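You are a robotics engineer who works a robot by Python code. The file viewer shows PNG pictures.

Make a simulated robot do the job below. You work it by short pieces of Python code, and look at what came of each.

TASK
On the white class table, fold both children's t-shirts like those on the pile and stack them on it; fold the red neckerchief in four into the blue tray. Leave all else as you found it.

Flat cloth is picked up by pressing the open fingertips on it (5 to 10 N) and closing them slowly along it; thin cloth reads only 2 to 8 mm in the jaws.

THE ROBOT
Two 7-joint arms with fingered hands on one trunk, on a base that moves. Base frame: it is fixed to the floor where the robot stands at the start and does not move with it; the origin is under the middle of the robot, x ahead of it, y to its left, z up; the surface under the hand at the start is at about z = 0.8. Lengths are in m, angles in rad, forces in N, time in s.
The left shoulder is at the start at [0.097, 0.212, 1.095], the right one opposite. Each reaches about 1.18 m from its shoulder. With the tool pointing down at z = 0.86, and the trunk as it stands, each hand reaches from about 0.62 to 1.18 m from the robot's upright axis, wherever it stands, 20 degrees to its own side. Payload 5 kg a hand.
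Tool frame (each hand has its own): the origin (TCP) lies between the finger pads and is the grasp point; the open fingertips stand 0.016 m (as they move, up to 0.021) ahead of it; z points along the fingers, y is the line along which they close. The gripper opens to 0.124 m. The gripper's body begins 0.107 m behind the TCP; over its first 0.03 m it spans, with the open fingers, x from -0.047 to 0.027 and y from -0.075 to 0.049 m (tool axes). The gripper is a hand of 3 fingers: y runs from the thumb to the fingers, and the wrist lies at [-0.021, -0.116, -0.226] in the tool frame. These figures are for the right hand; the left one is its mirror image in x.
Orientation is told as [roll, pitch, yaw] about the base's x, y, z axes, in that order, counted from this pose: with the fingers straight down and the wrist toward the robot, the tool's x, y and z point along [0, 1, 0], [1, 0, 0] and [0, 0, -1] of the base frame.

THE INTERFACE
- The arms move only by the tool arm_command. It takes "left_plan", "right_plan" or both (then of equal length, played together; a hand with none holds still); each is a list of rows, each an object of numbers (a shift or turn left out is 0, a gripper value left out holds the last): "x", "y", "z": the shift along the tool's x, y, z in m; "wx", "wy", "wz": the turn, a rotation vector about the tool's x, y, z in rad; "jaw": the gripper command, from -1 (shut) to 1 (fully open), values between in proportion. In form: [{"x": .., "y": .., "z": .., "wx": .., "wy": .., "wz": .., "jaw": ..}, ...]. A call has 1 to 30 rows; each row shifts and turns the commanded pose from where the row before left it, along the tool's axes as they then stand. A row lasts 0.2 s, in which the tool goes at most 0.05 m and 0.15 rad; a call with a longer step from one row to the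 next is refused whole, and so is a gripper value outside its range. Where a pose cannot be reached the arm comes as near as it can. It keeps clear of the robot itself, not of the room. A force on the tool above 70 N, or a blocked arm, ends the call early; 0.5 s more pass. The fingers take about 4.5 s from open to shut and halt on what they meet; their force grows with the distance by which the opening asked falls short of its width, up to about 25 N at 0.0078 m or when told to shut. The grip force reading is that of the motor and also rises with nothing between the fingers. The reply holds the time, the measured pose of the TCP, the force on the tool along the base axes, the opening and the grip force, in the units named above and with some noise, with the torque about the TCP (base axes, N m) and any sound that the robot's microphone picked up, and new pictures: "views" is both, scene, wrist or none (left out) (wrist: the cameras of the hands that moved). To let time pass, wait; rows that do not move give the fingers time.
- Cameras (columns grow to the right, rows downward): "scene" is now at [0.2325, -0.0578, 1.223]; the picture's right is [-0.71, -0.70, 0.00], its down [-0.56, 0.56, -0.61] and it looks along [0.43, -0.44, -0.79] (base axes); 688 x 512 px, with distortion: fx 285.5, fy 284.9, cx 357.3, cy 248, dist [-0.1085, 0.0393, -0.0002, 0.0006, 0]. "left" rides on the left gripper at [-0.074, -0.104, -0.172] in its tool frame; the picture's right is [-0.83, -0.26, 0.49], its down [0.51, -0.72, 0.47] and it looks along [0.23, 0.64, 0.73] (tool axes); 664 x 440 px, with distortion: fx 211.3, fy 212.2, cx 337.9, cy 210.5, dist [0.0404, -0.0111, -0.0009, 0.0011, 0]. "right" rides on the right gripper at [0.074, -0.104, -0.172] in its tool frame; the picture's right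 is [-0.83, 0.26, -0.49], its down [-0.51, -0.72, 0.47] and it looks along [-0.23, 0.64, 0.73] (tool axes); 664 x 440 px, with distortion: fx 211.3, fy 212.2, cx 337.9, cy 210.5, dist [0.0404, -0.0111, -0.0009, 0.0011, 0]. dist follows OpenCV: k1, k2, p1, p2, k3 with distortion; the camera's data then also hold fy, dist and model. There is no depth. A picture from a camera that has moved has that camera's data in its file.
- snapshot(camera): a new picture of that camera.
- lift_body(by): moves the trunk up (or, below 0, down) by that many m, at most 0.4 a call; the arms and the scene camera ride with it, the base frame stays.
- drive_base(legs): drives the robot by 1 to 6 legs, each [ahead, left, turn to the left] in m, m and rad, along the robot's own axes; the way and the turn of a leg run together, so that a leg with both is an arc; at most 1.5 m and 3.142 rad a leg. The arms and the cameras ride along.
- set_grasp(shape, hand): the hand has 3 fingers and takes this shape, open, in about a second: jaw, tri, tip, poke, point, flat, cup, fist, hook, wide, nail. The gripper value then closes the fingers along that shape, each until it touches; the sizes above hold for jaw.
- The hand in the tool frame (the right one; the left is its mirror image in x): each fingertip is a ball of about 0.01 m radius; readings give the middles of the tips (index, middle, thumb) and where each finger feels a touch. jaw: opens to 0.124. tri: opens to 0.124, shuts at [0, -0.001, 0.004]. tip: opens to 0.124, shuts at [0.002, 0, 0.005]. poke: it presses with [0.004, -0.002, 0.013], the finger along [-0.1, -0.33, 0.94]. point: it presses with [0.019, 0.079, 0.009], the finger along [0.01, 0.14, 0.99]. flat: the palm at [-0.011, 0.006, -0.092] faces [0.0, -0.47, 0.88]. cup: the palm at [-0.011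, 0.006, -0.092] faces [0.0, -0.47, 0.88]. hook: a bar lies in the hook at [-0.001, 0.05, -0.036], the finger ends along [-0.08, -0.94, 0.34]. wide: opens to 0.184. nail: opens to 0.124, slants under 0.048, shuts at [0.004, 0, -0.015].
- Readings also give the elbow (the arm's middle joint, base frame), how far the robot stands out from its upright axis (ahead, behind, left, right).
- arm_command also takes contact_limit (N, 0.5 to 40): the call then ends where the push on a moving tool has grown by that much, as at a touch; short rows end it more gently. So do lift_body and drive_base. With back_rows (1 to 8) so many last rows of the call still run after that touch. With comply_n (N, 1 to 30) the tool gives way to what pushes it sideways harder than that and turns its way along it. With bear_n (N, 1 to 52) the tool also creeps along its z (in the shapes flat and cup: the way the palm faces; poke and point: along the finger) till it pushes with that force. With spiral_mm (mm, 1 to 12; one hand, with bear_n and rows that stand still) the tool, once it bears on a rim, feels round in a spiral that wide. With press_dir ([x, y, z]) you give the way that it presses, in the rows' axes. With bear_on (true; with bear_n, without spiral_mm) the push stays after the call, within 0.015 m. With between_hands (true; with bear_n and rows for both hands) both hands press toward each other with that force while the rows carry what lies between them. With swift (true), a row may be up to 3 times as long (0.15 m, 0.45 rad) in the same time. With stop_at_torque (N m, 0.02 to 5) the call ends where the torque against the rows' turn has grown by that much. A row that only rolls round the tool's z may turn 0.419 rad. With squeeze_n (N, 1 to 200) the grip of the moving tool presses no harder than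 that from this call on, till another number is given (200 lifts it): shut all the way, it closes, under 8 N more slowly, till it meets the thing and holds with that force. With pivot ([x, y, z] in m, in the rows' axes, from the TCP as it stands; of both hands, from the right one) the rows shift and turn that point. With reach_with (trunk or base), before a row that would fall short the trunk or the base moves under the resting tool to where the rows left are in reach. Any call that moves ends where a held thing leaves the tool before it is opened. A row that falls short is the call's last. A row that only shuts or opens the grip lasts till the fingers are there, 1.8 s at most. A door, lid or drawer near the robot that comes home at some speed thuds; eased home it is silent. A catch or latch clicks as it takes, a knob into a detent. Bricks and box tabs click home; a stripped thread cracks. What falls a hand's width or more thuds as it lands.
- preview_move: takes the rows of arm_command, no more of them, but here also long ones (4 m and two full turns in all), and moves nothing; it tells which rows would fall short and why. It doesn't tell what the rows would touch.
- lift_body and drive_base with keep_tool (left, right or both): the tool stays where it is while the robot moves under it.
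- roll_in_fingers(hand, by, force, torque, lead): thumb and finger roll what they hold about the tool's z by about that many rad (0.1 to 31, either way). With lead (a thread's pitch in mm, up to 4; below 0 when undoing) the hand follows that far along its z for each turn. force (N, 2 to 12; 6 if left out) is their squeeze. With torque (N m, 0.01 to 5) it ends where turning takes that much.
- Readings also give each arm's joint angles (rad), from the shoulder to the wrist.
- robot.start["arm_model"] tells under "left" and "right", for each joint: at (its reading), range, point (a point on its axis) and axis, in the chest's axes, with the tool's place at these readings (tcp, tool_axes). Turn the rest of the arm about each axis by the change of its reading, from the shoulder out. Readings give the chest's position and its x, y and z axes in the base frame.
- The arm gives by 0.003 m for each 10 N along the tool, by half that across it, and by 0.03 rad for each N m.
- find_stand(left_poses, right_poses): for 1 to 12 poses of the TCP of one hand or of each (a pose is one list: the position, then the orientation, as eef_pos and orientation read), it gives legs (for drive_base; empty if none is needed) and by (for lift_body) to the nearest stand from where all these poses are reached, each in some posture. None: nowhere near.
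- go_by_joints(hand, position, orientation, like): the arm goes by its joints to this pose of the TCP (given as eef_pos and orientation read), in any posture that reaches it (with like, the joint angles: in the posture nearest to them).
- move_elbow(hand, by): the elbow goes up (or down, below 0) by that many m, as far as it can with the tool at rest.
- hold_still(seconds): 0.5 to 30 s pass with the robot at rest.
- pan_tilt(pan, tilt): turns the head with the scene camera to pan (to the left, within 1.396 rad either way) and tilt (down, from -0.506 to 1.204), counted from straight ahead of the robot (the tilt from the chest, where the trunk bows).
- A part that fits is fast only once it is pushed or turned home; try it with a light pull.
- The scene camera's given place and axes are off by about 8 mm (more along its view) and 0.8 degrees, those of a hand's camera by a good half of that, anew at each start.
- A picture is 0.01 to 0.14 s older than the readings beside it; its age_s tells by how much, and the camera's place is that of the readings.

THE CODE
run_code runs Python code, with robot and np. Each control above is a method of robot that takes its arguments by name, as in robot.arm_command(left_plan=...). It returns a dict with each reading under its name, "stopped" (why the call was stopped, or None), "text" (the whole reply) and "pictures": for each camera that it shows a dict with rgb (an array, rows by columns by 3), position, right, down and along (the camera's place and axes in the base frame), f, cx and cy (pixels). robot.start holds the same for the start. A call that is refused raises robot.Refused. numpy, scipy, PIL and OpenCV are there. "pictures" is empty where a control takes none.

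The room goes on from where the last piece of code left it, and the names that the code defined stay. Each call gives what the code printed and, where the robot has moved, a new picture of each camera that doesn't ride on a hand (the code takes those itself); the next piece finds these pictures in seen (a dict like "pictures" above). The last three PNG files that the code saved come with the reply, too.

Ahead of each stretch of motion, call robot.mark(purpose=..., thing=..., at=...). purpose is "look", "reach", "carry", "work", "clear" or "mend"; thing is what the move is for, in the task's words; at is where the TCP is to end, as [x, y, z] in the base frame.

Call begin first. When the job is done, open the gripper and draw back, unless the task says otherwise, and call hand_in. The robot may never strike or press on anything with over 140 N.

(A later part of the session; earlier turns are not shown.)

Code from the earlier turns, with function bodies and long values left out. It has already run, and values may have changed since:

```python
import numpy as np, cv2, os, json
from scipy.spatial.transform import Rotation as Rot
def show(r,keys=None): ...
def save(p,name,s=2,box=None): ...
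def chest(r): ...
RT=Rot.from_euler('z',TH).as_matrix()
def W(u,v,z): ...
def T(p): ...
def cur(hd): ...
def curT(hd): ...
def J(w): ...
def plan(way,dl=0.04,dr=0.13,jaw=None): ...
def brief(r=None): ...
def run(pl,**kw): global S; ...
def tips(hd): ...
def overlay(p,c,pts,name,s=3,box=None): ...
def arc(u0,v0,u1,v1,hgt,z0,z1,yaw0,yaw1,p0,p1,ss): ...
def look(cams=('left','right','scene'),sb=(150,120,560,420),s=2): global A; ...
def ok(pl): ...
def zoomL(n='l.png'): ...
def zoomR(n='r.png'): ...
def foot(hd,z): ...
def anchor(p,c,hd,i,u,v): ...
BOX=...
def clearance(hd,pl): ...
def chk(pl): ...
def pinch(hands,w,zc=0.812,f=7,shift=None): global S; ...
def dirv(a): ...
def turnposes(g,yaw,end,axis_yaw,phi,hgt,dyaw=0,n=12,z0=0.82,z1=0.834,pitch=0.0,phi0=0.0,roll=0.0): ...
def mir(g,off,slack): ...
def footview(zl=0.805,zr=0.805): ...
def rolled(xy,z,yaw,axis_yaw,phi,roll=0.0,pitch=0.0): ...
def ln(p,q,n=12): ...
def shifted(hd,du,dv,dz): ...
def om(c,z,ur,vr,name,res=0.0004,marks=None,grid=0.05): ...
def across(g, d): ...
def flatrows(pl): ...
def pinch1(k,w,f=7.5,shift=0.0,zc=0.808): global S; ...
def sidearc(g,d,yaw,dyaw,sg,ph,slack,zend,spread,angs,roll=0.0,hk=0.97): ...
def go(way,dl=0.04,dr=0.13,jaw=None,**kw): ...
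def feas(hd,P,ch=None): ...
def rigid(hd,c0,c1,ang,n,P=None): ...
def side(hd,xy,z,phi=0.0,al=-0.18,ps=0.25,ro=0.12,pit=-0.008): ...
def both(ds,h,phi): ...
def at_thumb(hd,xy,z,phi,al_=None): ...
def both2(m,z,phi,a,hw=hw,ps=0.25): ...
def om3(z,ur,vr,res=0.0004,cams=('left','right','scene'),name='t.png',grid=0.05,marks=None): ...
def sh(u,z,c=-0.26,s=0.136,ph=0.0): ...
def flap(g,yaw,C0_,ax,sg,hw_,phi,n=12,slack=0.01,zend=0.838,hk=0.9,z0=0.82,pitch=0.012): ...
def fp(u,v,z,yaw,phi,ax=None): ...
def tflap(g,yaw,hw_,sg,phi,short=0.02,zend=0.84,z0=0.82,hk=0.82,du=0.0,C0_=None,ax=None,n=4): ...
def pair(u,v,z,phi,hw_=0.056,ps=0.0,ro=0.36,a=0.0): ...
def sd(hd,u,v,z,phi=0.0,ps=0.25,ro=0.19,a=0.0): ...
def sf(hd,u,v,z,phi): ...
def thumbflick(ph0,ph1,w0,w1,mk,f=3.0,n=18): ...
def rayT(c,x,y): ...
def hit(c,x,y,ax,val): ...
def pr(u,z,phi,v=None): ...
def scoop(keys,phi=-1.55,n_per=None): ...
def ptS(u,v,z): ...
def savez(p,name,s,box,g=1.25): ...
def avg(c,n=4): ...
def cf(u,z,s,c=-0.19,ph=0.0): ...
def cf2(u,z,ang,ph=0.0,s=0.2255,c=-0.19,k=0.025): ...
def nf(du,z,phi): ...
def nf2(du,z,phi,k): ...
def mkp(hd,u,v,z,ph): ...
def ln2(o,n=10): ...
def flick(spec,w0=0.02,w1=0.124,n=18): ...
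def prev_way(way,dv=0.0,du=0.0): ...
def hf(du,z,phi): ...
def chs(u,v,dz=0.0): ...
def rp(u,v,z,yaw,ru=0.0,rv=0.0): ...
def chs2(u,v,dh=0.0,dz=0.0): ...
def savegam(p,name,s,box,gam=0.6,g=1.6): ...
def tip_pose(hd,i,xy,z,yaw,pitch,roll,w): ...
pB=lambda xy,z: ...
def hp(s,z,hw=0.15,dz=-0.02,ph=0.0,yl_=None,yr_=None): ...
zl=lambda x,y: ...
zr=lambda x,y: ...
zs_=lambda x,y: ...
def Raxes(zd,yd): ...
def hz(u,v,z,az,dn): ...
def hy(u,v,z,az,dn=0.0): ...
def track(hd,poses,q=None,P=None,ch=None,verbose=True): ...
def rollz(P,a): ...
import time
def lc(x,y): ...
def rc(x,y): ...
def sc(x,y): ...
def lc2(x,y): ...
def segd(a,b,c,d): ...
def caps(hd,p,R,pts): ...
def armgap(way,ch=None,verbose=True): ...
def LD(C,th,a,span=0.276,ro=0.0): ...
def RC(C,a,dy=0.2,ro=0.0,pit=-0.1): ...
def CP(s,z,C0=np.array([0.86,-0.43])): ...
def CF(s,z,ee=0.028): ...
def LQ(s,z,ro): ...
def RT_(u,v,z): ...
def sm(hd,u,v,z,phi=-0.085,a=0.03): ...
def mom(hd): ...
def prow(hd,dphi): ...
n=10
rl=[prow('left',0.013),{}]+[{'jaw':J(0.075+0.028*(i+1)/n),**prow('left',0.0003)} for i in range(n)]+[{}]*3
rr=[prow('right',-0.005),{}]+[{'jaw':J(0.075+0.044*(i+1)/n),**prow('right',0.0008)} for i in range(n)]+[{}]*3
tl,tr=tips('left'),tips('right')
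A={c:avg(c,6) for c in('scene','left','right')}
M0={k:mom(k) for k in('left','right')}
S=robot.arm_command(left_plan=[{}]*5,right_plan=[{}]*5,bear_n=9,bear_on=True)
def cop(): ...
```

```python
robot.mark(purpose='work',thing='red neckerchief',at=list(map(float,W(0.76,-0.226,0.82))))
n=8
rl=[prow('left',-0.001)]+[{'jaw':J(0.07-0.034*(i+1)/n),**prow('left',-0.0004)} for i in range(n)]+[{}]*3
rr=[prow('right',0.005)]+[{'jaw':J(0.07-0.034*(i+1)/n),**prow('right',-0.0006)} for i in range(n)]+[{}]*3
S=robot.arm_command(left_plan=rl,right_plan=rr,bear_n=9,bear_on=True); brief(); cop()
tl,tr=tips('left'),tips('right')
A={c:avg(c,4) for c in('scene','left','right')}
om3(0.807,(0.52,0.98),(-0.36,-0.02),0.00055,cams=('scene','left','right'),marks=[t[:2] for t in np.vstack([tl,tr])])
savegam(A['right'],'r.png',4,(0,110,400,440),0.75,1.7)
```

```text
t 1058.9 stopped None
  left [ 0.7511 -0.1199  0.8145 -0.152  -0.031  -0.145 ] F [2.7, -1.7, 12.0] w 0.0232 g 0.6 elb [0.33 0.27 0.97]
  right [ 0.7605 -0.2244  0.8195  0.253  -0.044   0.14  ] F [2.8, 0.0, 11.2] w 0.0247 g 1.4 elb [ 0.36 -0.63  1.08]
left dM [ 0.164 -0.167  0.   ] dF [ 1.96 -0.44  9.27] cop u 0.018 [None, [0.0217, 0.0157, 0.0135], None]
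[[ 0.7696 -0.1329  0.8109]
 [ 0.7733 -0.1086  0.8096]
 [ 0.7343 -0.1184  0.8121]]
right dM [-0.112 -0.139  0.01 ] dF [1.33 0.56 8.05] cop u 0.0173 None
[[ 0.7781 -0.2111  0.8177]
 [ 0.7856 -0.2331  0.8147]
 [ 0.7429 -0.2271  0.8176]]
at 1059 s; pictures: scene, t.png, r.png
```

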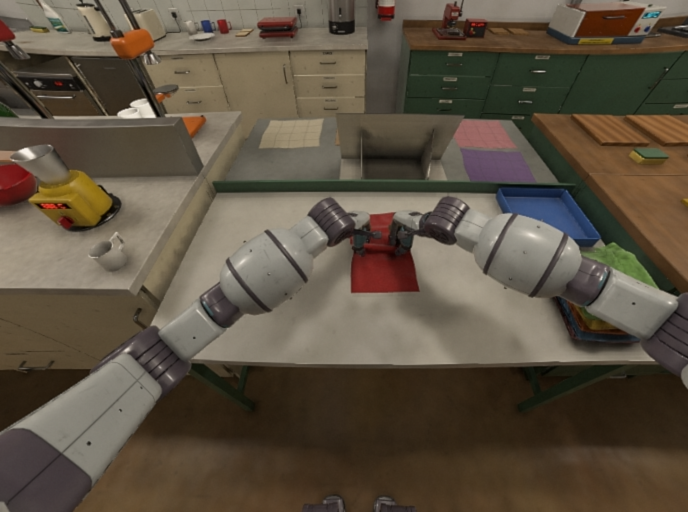

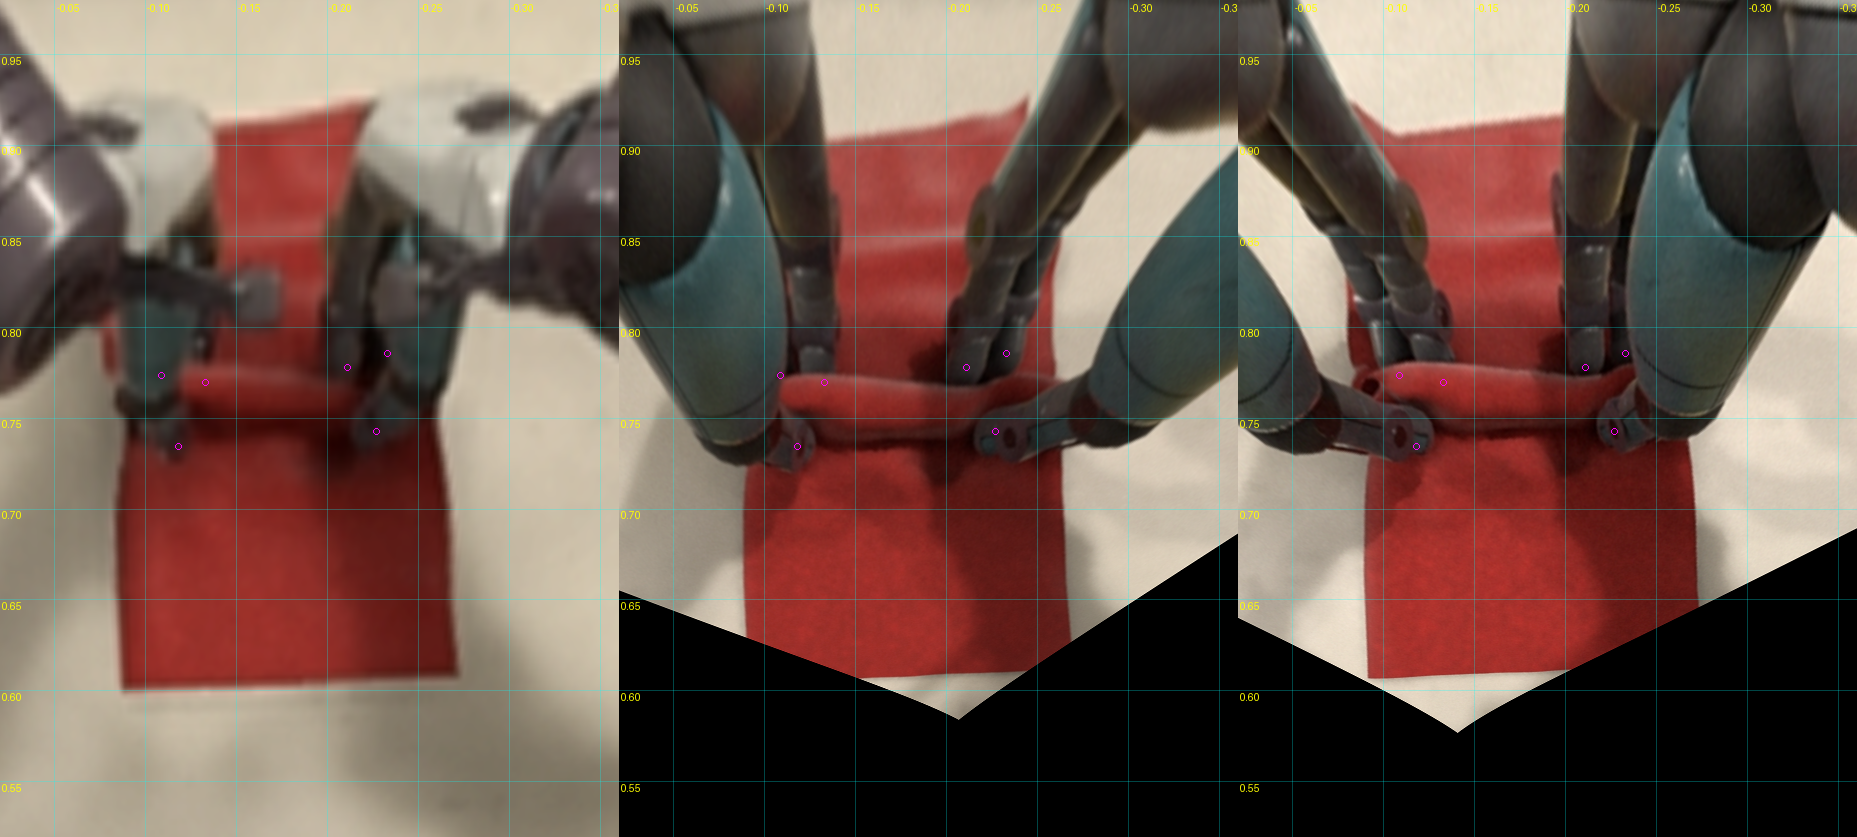

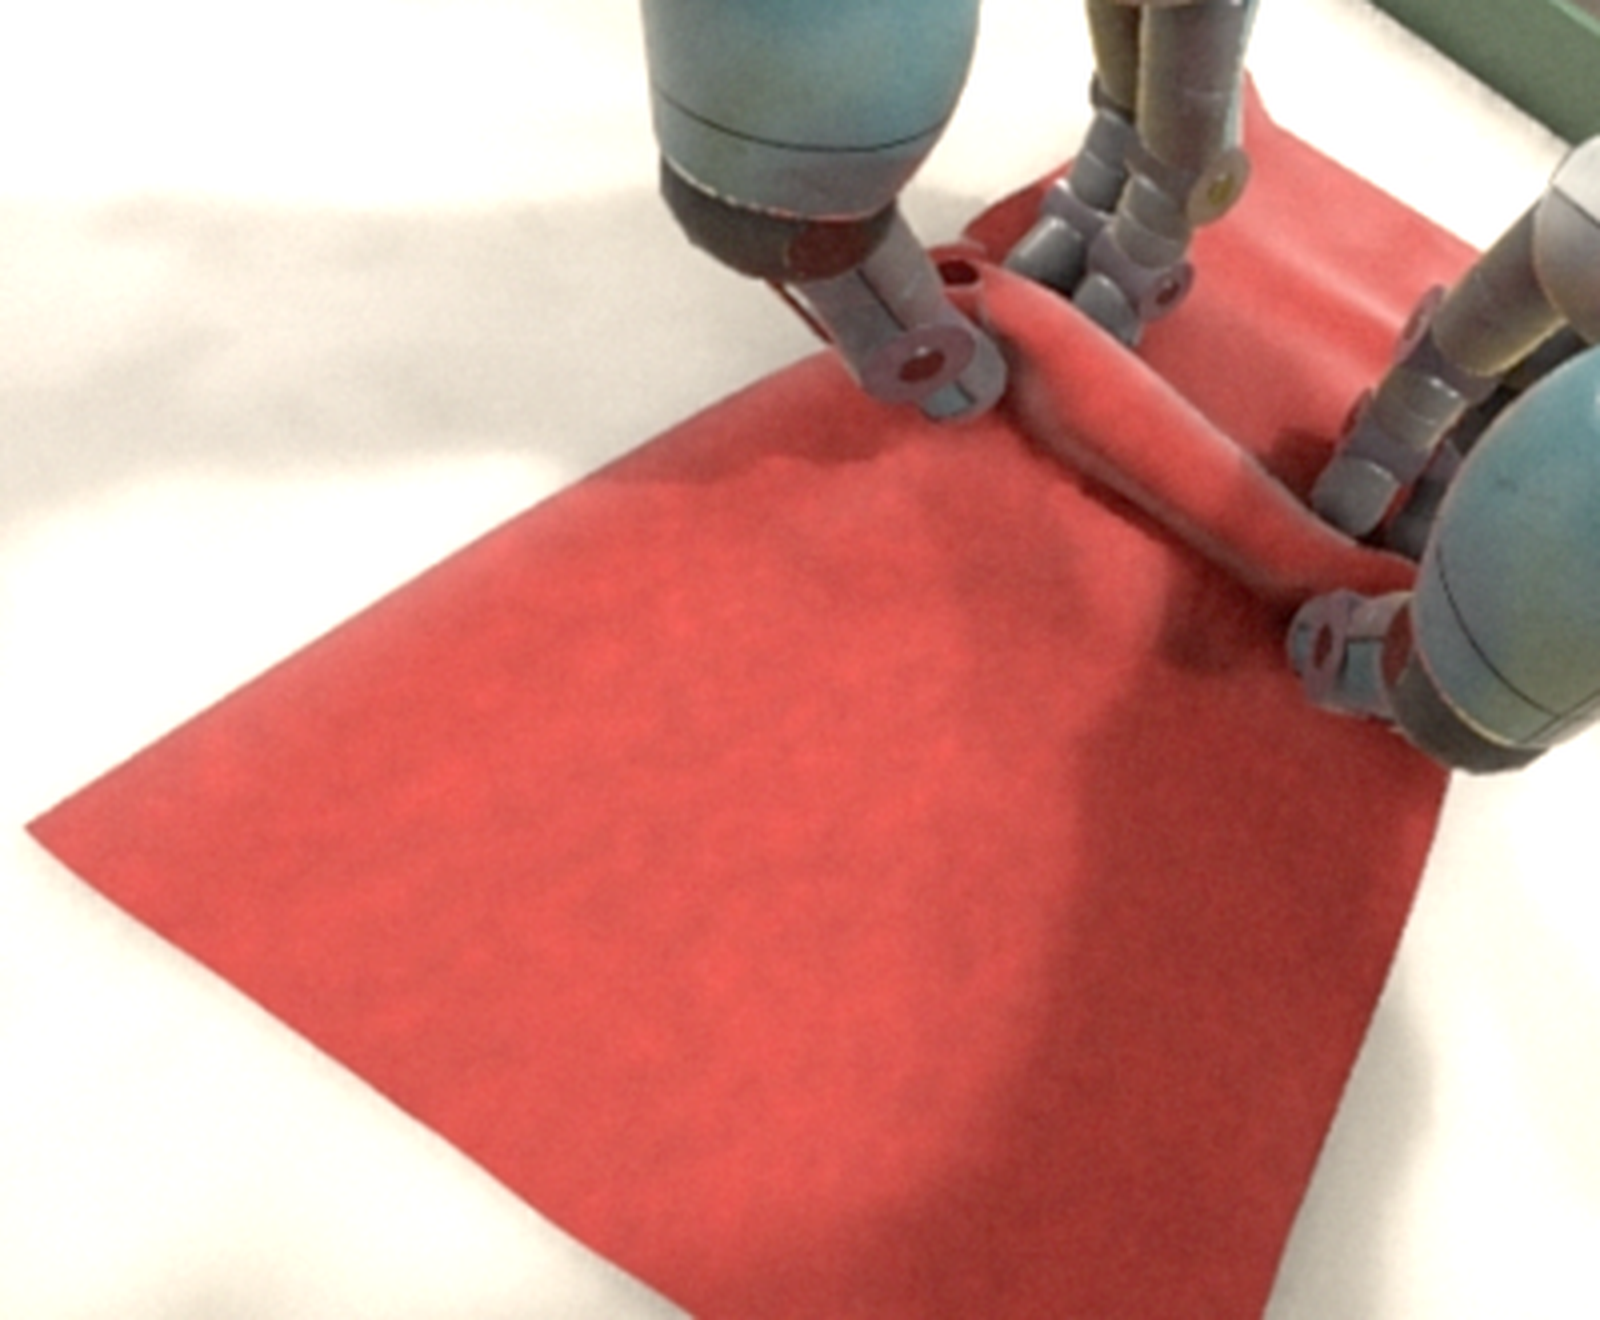

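```python
rl=[{'jaw':-1,**prow('left',-0.002)} for i in range(5)]+[{'jaw':-1}]*3
rr=[{'jaw':-1,**prow('right',-0.002)} for i in range(5)]+[{'jaw':-1}]*3
S=robot.arm_command(left_plan=rl,right_plan=rr,bear_n=7); brief(); show(S,['left_fingertips','right_fingertips'])
robot.mark(purpose='carry',thing='red neckerchief',at=list(map(float,W(0.86,-0.79,0.84))))
go({'left':[shifted('left',0,0,0.07)],'right':[shifted('right',0,0,0.07)]},dl=0.01)
show(S,['left_fingertips','right_fingertips'])
A={c:avg(c,3) for c in('scene','left','right')}
save(A['left'],'l.png',2); save(A['right'],'r.png',2); savegam(A['scene'],'a.png',7,(310,190,450,325),0.7,1.4)
```

```text
t 1060.9 stopped None
  left [ 0.7513 -0.1213  0.8142 -0.156  -0.036  -0.145 ] F [0.6, -3.0, 9.1] w 0.0106 g 24.9 elb [0.33 0.27 0.96]
  right [ 0.7601 -0.2245  0.8195  0.254  -0.052   0.141 ] F [0.9, 1.0, 7.8] w 0.0118 g 24.6 elb [ 0.35 -0.63  1.08]
left_fingertips [[-0.0083, 0.0128, 0.0038], [0.016, 0.0126, 0.0028], [-0.0011, -0.0078, 0.0013]]
right_fingertips [[0.008, 0.0129, 0.0026], [-0.0149, 0.0141, 0.0026], [0.002, -0.0067, 0.0006]]
reach True {'left': (0.1, 'palm', 'table', 0), 'right': (0.105, 'palm', 'table', 0)}
t 1062.8 stopped None
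  left [ 0.7504 -0.1195  0.879  -0.154  -0.028  -0.145 ] F [0.3, -0.8, -0.8] w 0.0042 g 25.1 elb [0.35 0.27 0.98]
  right [ 0.7591 -0.2253  0.8845  0.254  -0.047   0.141 ] F [0.8, 1.3, 0.3] w 0.0065 g 24.6 elb [ 0.36 -0.64  1.11]
left_fingertips [[-0.0091, 0.0123, 0.0053], [0.0151, 0.0101, 0.004], [-0.0019, -0.0087, 0.0019]]
right_fingertips [[0.0082, 0.0119, 0.0033], [-0.0155, 0.0117, 0.0035], [0.0018, -0.0058, 0.0011]]
at 1063 s; pictures: scene, l.png, r.png, a.png
```

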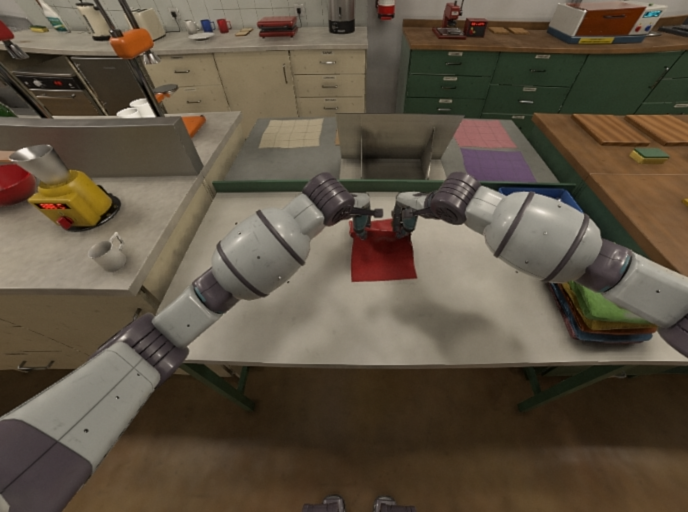

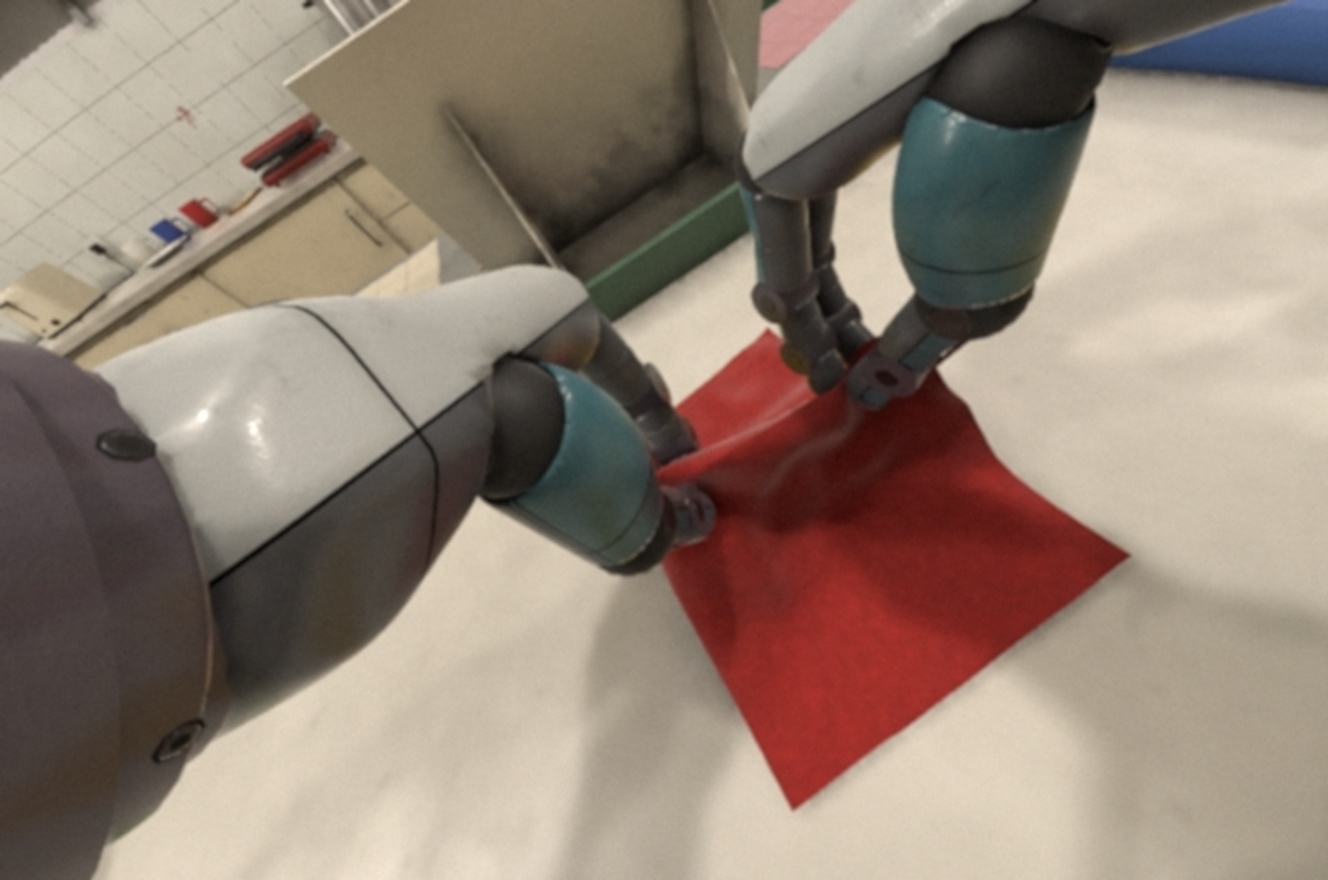

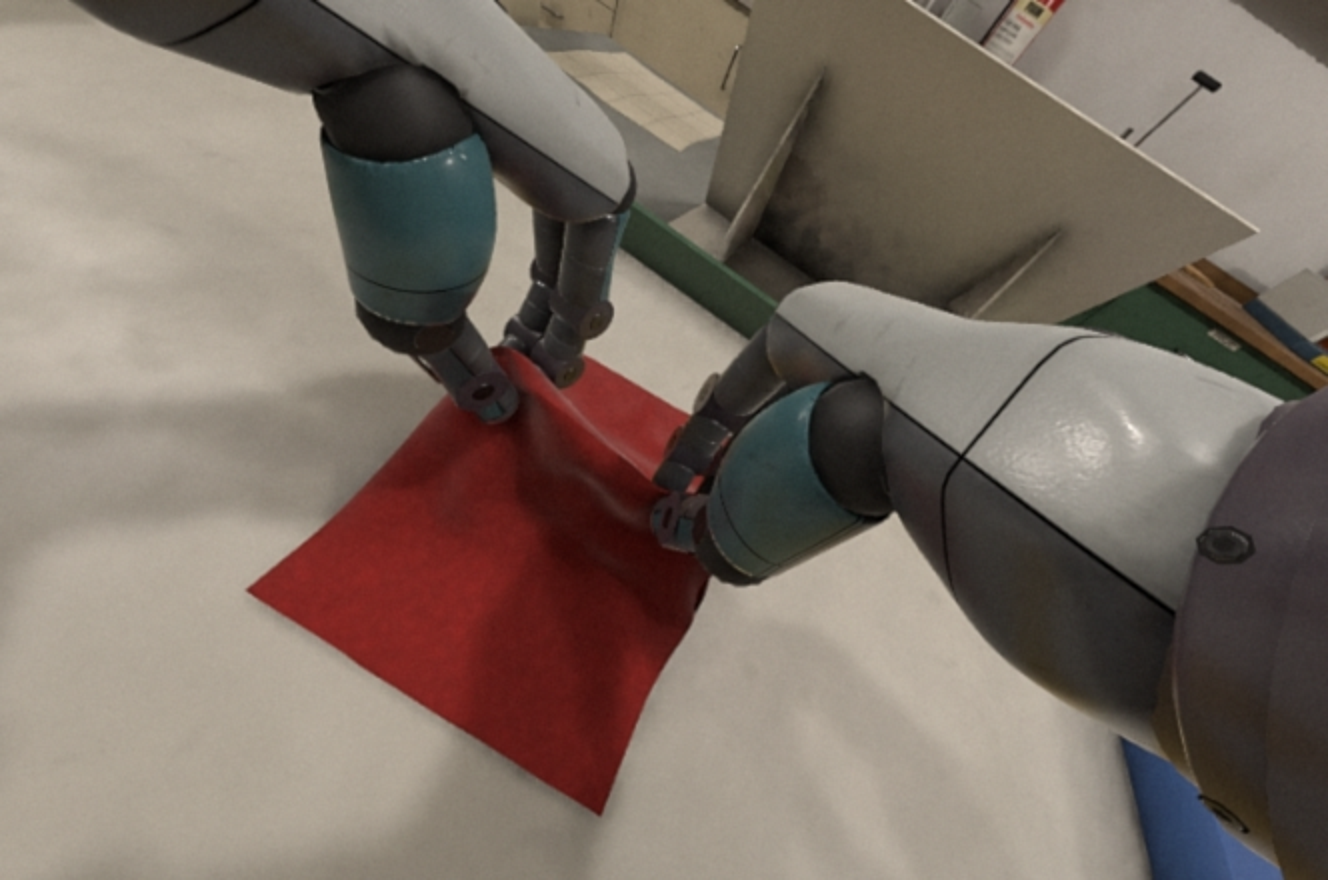

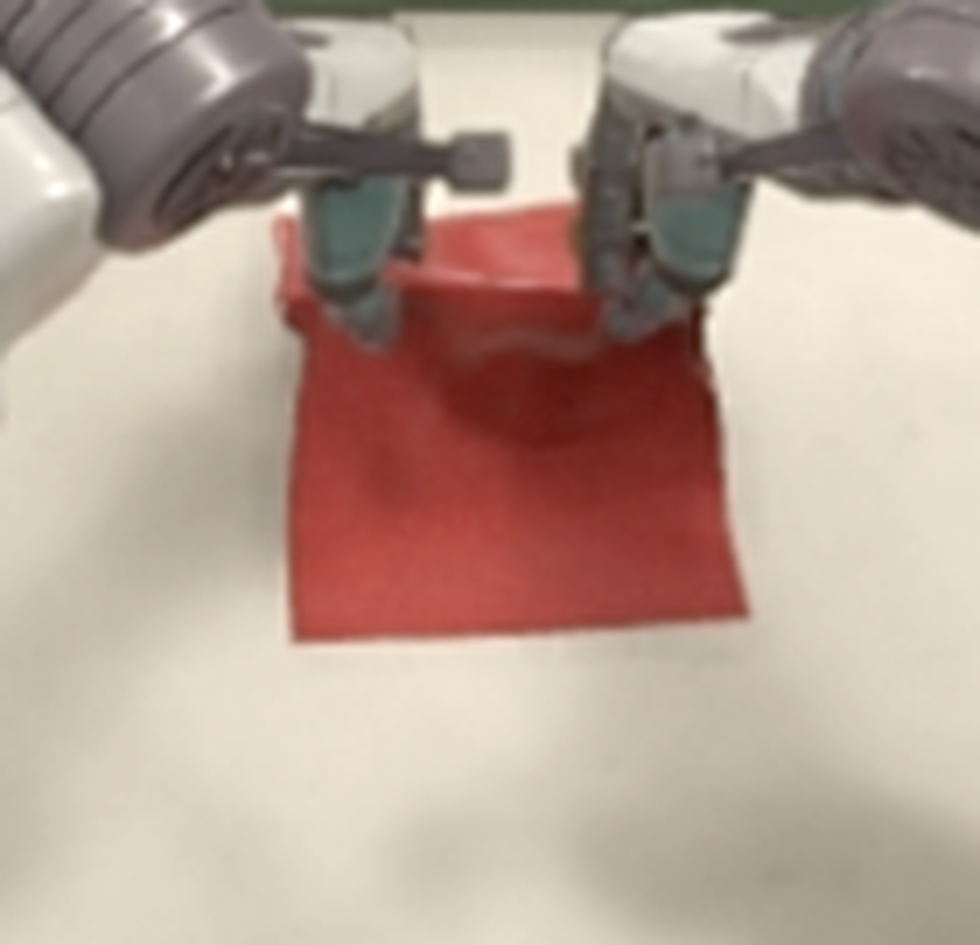

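```python
gl,gr=curT('left'),curT('right')
PL0,PR0=cur('left'),cur('right')
def both(u,v,z,phi=0.0,a=0.0):
    """rigid motion of the two-hand hold; (u,v,z) is the mid point, a the heading of the ridge normal"""
    m0=(PL0[0]+PR0[0])/2; a0=np.arctan2(gr[0]-gl[0],gl[1]-gr[1])
    Q=Rot.from_rotvec([0,0,a]).as_matrix()@Rot.from_rotvec(RT@np.array([0,phi,0])).as_matrix()@Rot.from_rotvec([0,0,-a0]).as_matrix()
    out=[]
    for p,R in(PL0,PR0):
        d=p-m0; dz=d[2]; d=d.copy(); d[2]=0; out.append((W(u,v,z)+Q@d+np.array([0,0,dz*0.7]),Q@R))
    return out
def wb(path): 
    P=[both(*p) for p in path]; return {'left':[p[0] for p in P],'right':[p[1] for p in P]}
go(wb([(0.76,-0.175,0.95,0,0.06),(0.78,-0.19,1.03,0,0.03),(0.82,-0.22,1.075,0,0.0)]),dl=[0.016,0.02,0.02])
show(S,['left_fingertips','right_fingertips'])
for b in BOX: print(b)
time.sleep(1)
A={c:avg(c,3) for c in('scene','left','right')}
save(A['left'],'l.png',2); save(A['right'],'r.png',2); savegam(A['scene'],'a.png',6,(310,90,480,260),0.7,1.4)
```

```text
reach True {'left': (0.114, 'elbow', 'table', 0), 'right': (0.127, 'elbow', 'pile', 0)}
t 1066.5 stopped None
  left [ 0.8199 -0.1671  1.0731 -0.231  -0.035  -0.14  ] F [0.7, -0.5, 0.0] w 0.0042 g 25.4 elb [0.46 0.21 1.08]
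  right [ 0.8207 -0.2723  1.0767  0.172  -0.049   0.141 ] F [0.2, 0.8, 0.3] w 0.0053 g 25.1 elb [ 0.4  -0.65  1.19]
left_fingertips [[-0.0091, 0.0123, 0.0053], [0.0154, 0.0111, 0.0053], [-0.0019, -0.0087, 0.0019]]
right_fingertips [[0.0103, 0.0122, 0.0054], [-0.0156, 0.0108, 0.0033], [0.0018, -0.0064, 0.0016]]
((0.4, 1.04), (-0.9, 0.44), 0.802, 'table')
((0.76, 1.04), (-0.87, -0.59), 0.865, 'tray')
((0.45, 0.72), (-0.85, -0.62), 0.93, 'pile')
((1.03, 1.06), (-0.92, 0.46), 0.865, 'rail')
((0.46, 2), (-2, -0.96), 0.93, 'bench')
((0.5, 2), (0.435, 2), 0.93, 'counter')
((0.54, 0.68), (0.48, 0.59), 1.015, 'mug')
((0.85, 1.1), (0.5, 1.2), 1.15, 'box')
((1.12, 1.5), (-0.55, -0.05), 1.08, 'carton')
((0.68, 0.92), (0.62, 0.9), 1.16, 'blender')
at 1068 s; pictures: scene, l.png, r.png, a.png
```

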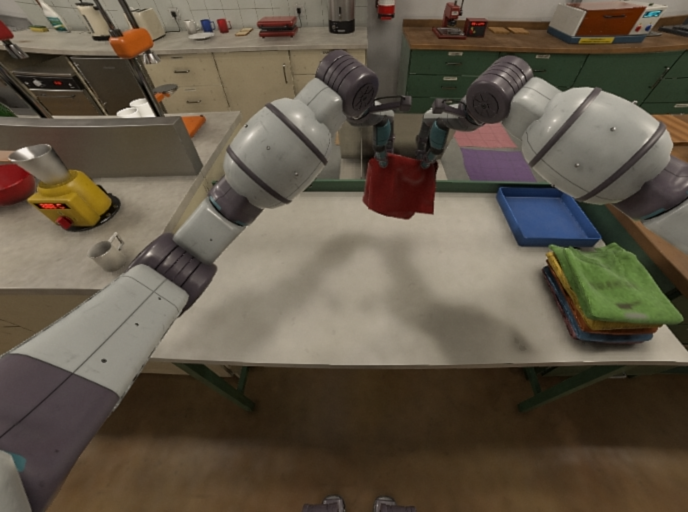

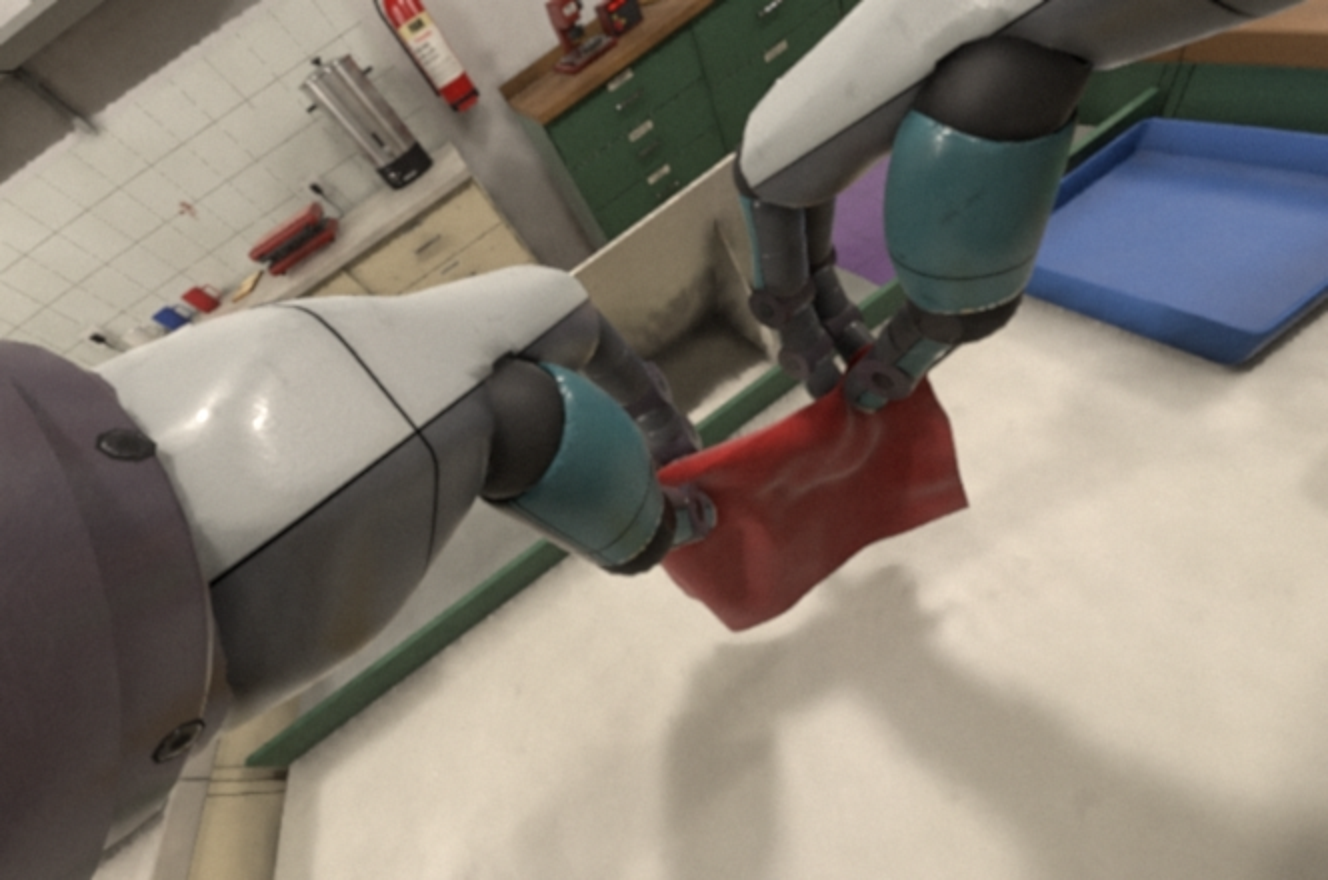

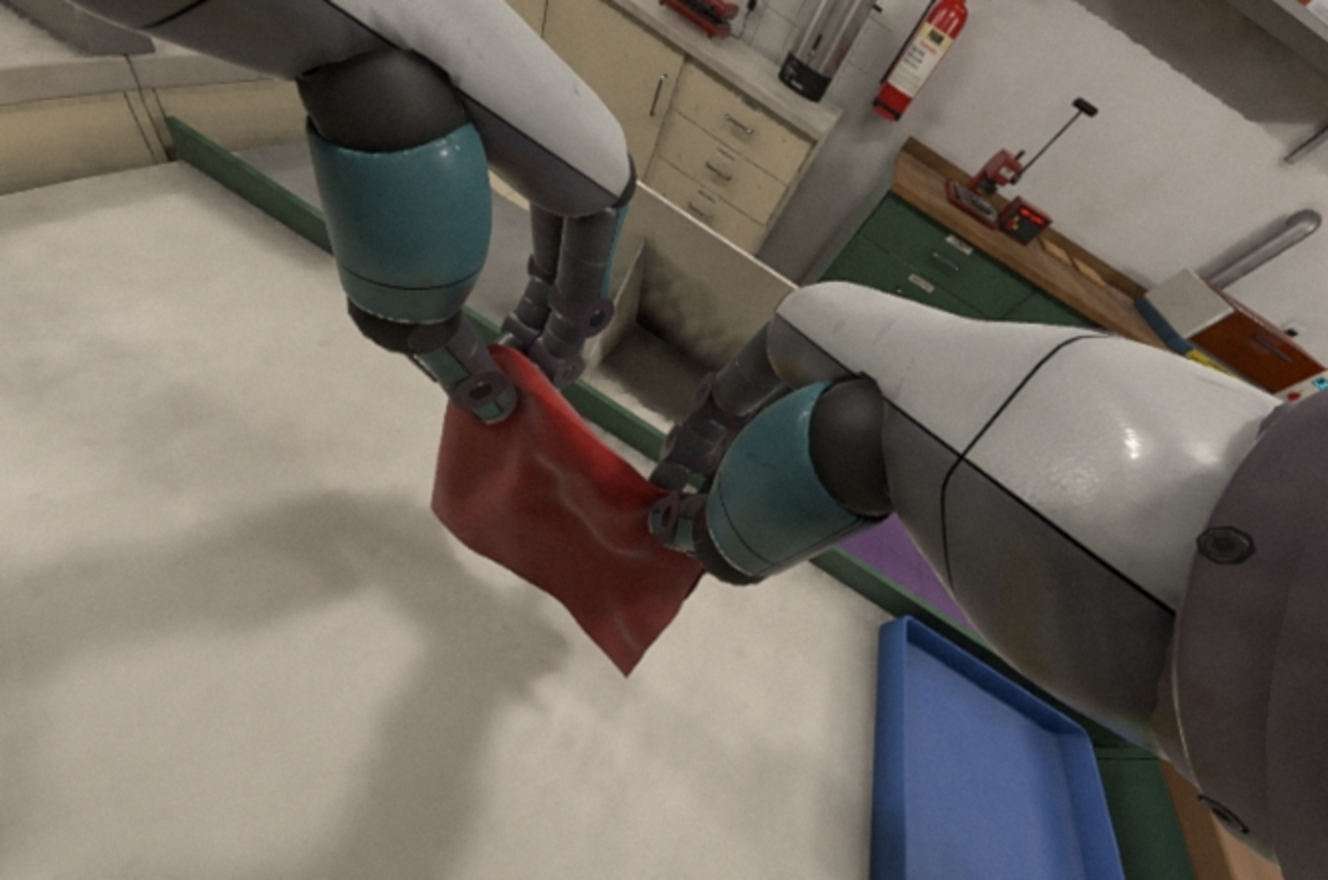

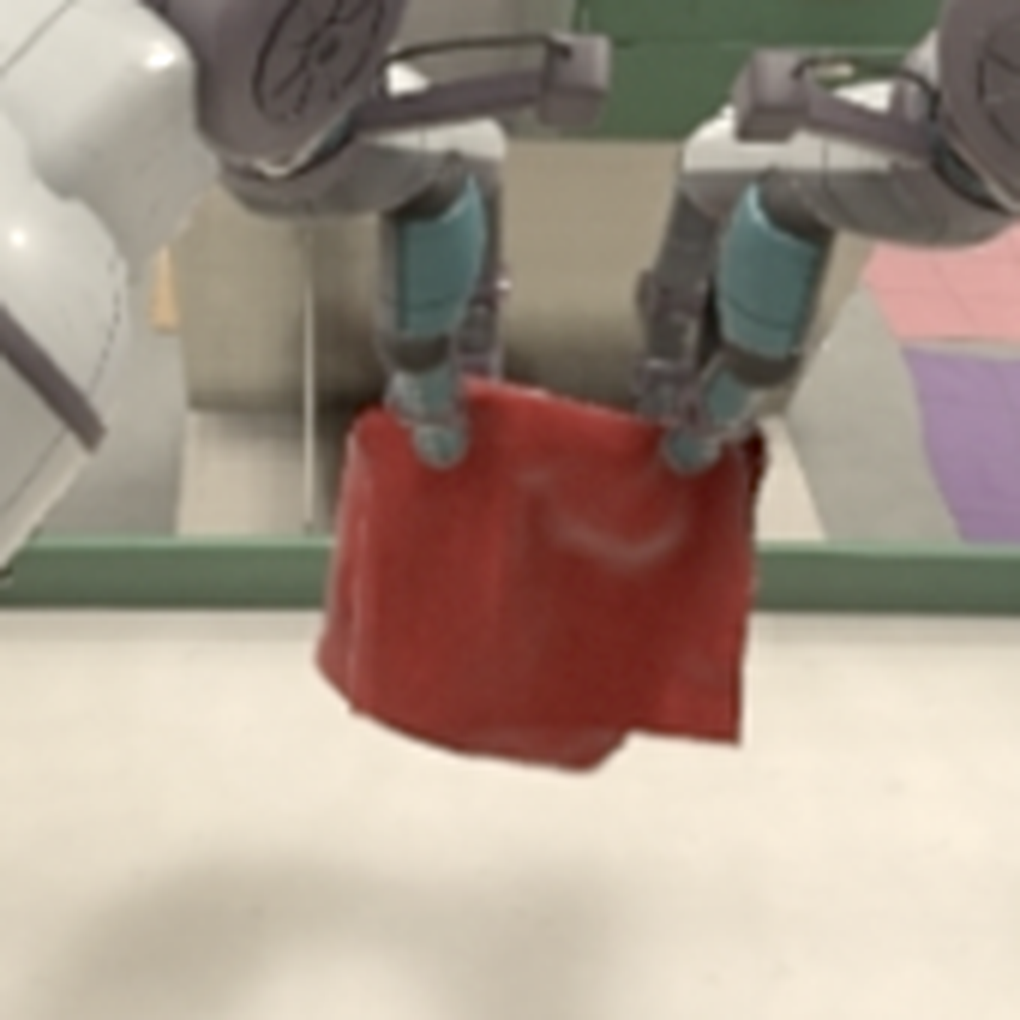

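```python
time.sleep(1)
A={c:avg(c,8) for c in('scene','left','right')}
savegam(A['scene'],'a.png',14,(350,140,450,230),0.75,2.0); savegam(A['left'],'l.png',8,(320,170,500,330),0.75,1.7); savegam(A['right'],'r.png',8,(200,160,380,350),0.75,2.0)
ch0=chest(S); b0=T(np.r_[S['robot x, y, heading'][:2],0]); print(b0)
path=[(1.075,-0.736,1.04,-0.25),(1.075,-0.736,0.995,-0.25),(0.99,-0.736,0.97,-0.25),(0.90,-0.736,0.90,-0.25),(0.84,-0.736,0.84,-0.2)]
for bu,bv,dh in((0.10,-0.50,0),(0.12,-0.58,0),(0.12,-0.66,0),(0.10,-0.50,-0.2)):
    print('base',bu,bv,dh); ch=chs2(bu,bv,dh)
    Rz=Rot.from_rotvec([0,0,dh]).as_matrix()
    for k in('left','right'):
        p,R=cur(k); P=(W(bu,bv,0)+Rz@(p-W(b0[0],b0[1],0)),Rz@R)
        ps=wb(path)[k]; q=np.array(S[k+'_joint angles'])
        for i in(0,2,4): 
            q=track(k,[ps[i]],q=q,P=P,ch=ch); P=ps[i]
```

```text
[ 0.02408321 -0.11852257  0.        ]
base 0.1 -0.5 0
[ 1.08 -0.68  1.04] err 0.0 [ 1.44 -0.04 -0.87  0.99  0.39 -0.98  0.58] elb [ 0.58 -0.33  1.14] wr [ 0.92 -0.6   1.22]
[ 0.99 -0.68  0.97] err 0.0 [ 1.25  0.06 -0.92  1.29  0.26 -1.06  0.72] elb [ 0.54 -0.29  1.06] wr [ 0.83 -0.6   1.15]
[ 0.84 -0.68  0.84] err 0.0 [ 0.98  0.16 -1.01  1.58  0.08 -1.12  0.87] elb [ 0.45 -0.24  0.96] wr [ 0.69 -0.6   1.03]
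[ 1.08 -0.79  1.04] err 0.0 [ 1.44  0.74 -1.01  1.26  1.02 -0.77  0.31] elb [ 0.49 -1.01  1.18] wr [ 0.91 -0.86  1.22]
[ 0.99 -0.79  0.97] err 0.0 [ 1.27  0.88 -1.    1.52  0.87 -0.71  0.51] elb [ 0.43 -1.06  1.15] wr [ 0.83 -0.86  1.15]
[ 0.84 -0.79  0.84] err 0.0 [ 0.94  1.03 -0.97  1.79  0.57 -0.62  0.81] elb [ 0.32 -1.11  1.11] wr [ 0.68 -0.86  1.03]
base 0.12 -0.58 0
[ 1.08 -0.68  1.04] err 0.0 [ 1.37  0.12 -0.84  1.2   0.43 -1.05  0.55] elb [ 0.59 -0.33  1.1 ] wr [ 0.92 -0.6   1.22]
[ 0.99 -0.68  0.97] err 0.0 [ 1.19  0.2  -0.87  1.47  0.31 -1.1   0.67] elb [ 0.54 -0.29  1.03] wr [ 0.83 -0.6   1.15]
[ 0.84 -0.68  0.84] err 0.0 [ 0.91  0.3  -0.95  1.73  0.12 -1.12  0.82] elb [ 0.43 -0.25  0.95] wr [ 0.69 -0.6   1.03]
[ 1.08 -0.79  1.04] err 0.0 [ 1.43  0.7  -1.03  1.38  0.86 -0.83  0.52] elb [ 0.52 -1.07  1.17] wr [ 0.91 -0.86  1.22]
[ 0.99 -0.79  0.97] err 0.0 [ 1.27  0.82 -1.03  1.62  0.69 -0.8   0.7 ] elb [ 0.46 -1.12  1.13] wr [ 0.83 -0.86  1.15]
[ 0.84 -0.79  0.84] err 0.0 [ 0.95  0.95 -1.02  1.88  0.4  -0.76  0.96] elb [ 0.36 -1.16  1.09] wr [ 0.68 -0.86  1.03]
base 0.12 -0.66 0
[ 1.08 -0.68  1.04] err 0.0 [ 1.33  0.24 -0.79  1.29  0.51 -1.05  0.48] elb [ 0.57 -0.36  1.09] wr [ 0.92 -0.6   1.22]
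[ 0.99 -0.68  0.97] err 0.0 [ 1.15  0.32 -0.81  1.54  0.39 -1.08  0.6 ] elb [ 0.52 -0.32  1.03] wr [ 0.83 -0.6   1.15]
[ 0.84 -0.68  0.84] err 0.0 [ 0.85  0.42 -0.86  1.81  0.21 -1.08  0.75] elb [ 0.41 -0.27  0.95] wr [ 0.69 -0.6   1.03]
[ 1.08 -0.79  1.04] err 0.0 [ 1.45  0.6  -1.06  1.39  0.74 -0.88  0.64] elb [ 0.55 -1.11  1.16] wr [ 0.91 -0.86  1.22]
[ 0.99 -0.79  0.97] err 0.0 [ 1.29  0.71 -1.07  1.63  0.58 -0.88  0.81] elb [ 0.49 -1.16  1.12] wr [ 0.83 -0.86  1.15]
[ 0.84 -0.79  0.84] err 0.0 [ 1.    0.83 -1.08  1.89  0.31 -0.88  1.04] elb [ 0.4  -1.2   1.06] wr [ 0.68 -0.86  1.03]
base 0.1 -0.5 -0.2
[ 1.08 -0.68  1.04] err 0.0 [ 1.36  0.21 -0.79  1.19  0.37 -1.08  0.64] elb [ 0.61 -0.31  1.11] wr [ 0.92 -0.6   1.22]
[ 0.99 -0.68  0.97] err 0.0 [ 1.19  0.28 -0.82  1.45  0.25 -1.13  0.77] elb [ 0.57 -0.27  1.04] wr [ 0.83 -0.6   1.15]
[ 0.84 -0.68  0.84] err 0.0 [ 0.91  0.34 -0.89  1.7   0.06 -1.17  0.94] elb [ 0.48 -0.22  0.95] wr [ 0.69 -0.6   1.03]
[ 1.08 -0.79  1.04] err 0.0 [ 1.52  0.45 -1.06  1.07  1.06 -0.76  0.18] elb [ 0.48 -0.97  1.18] wr [ 0.91 -0.86  1.22]
[ 0.99 -0.79  0.97] err 0.0 [ 1.36  0.6  -1.07  1.37  0.9  -0.73  0.38] elb [ 0.41 -1.03  1.13] wr [ 0.83 -0.86  1.15]
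[ 0.84 -0.79  0.84] err 0.0 [ 1.08  0.78 -1.06  1.68  0.66 -0.67  0.61] elb [ 0.3  -1.08  1.07] wr [ 0.68 -0.86  1.03]
at 1068 s; pictures: a.png, l.png, r.png
```

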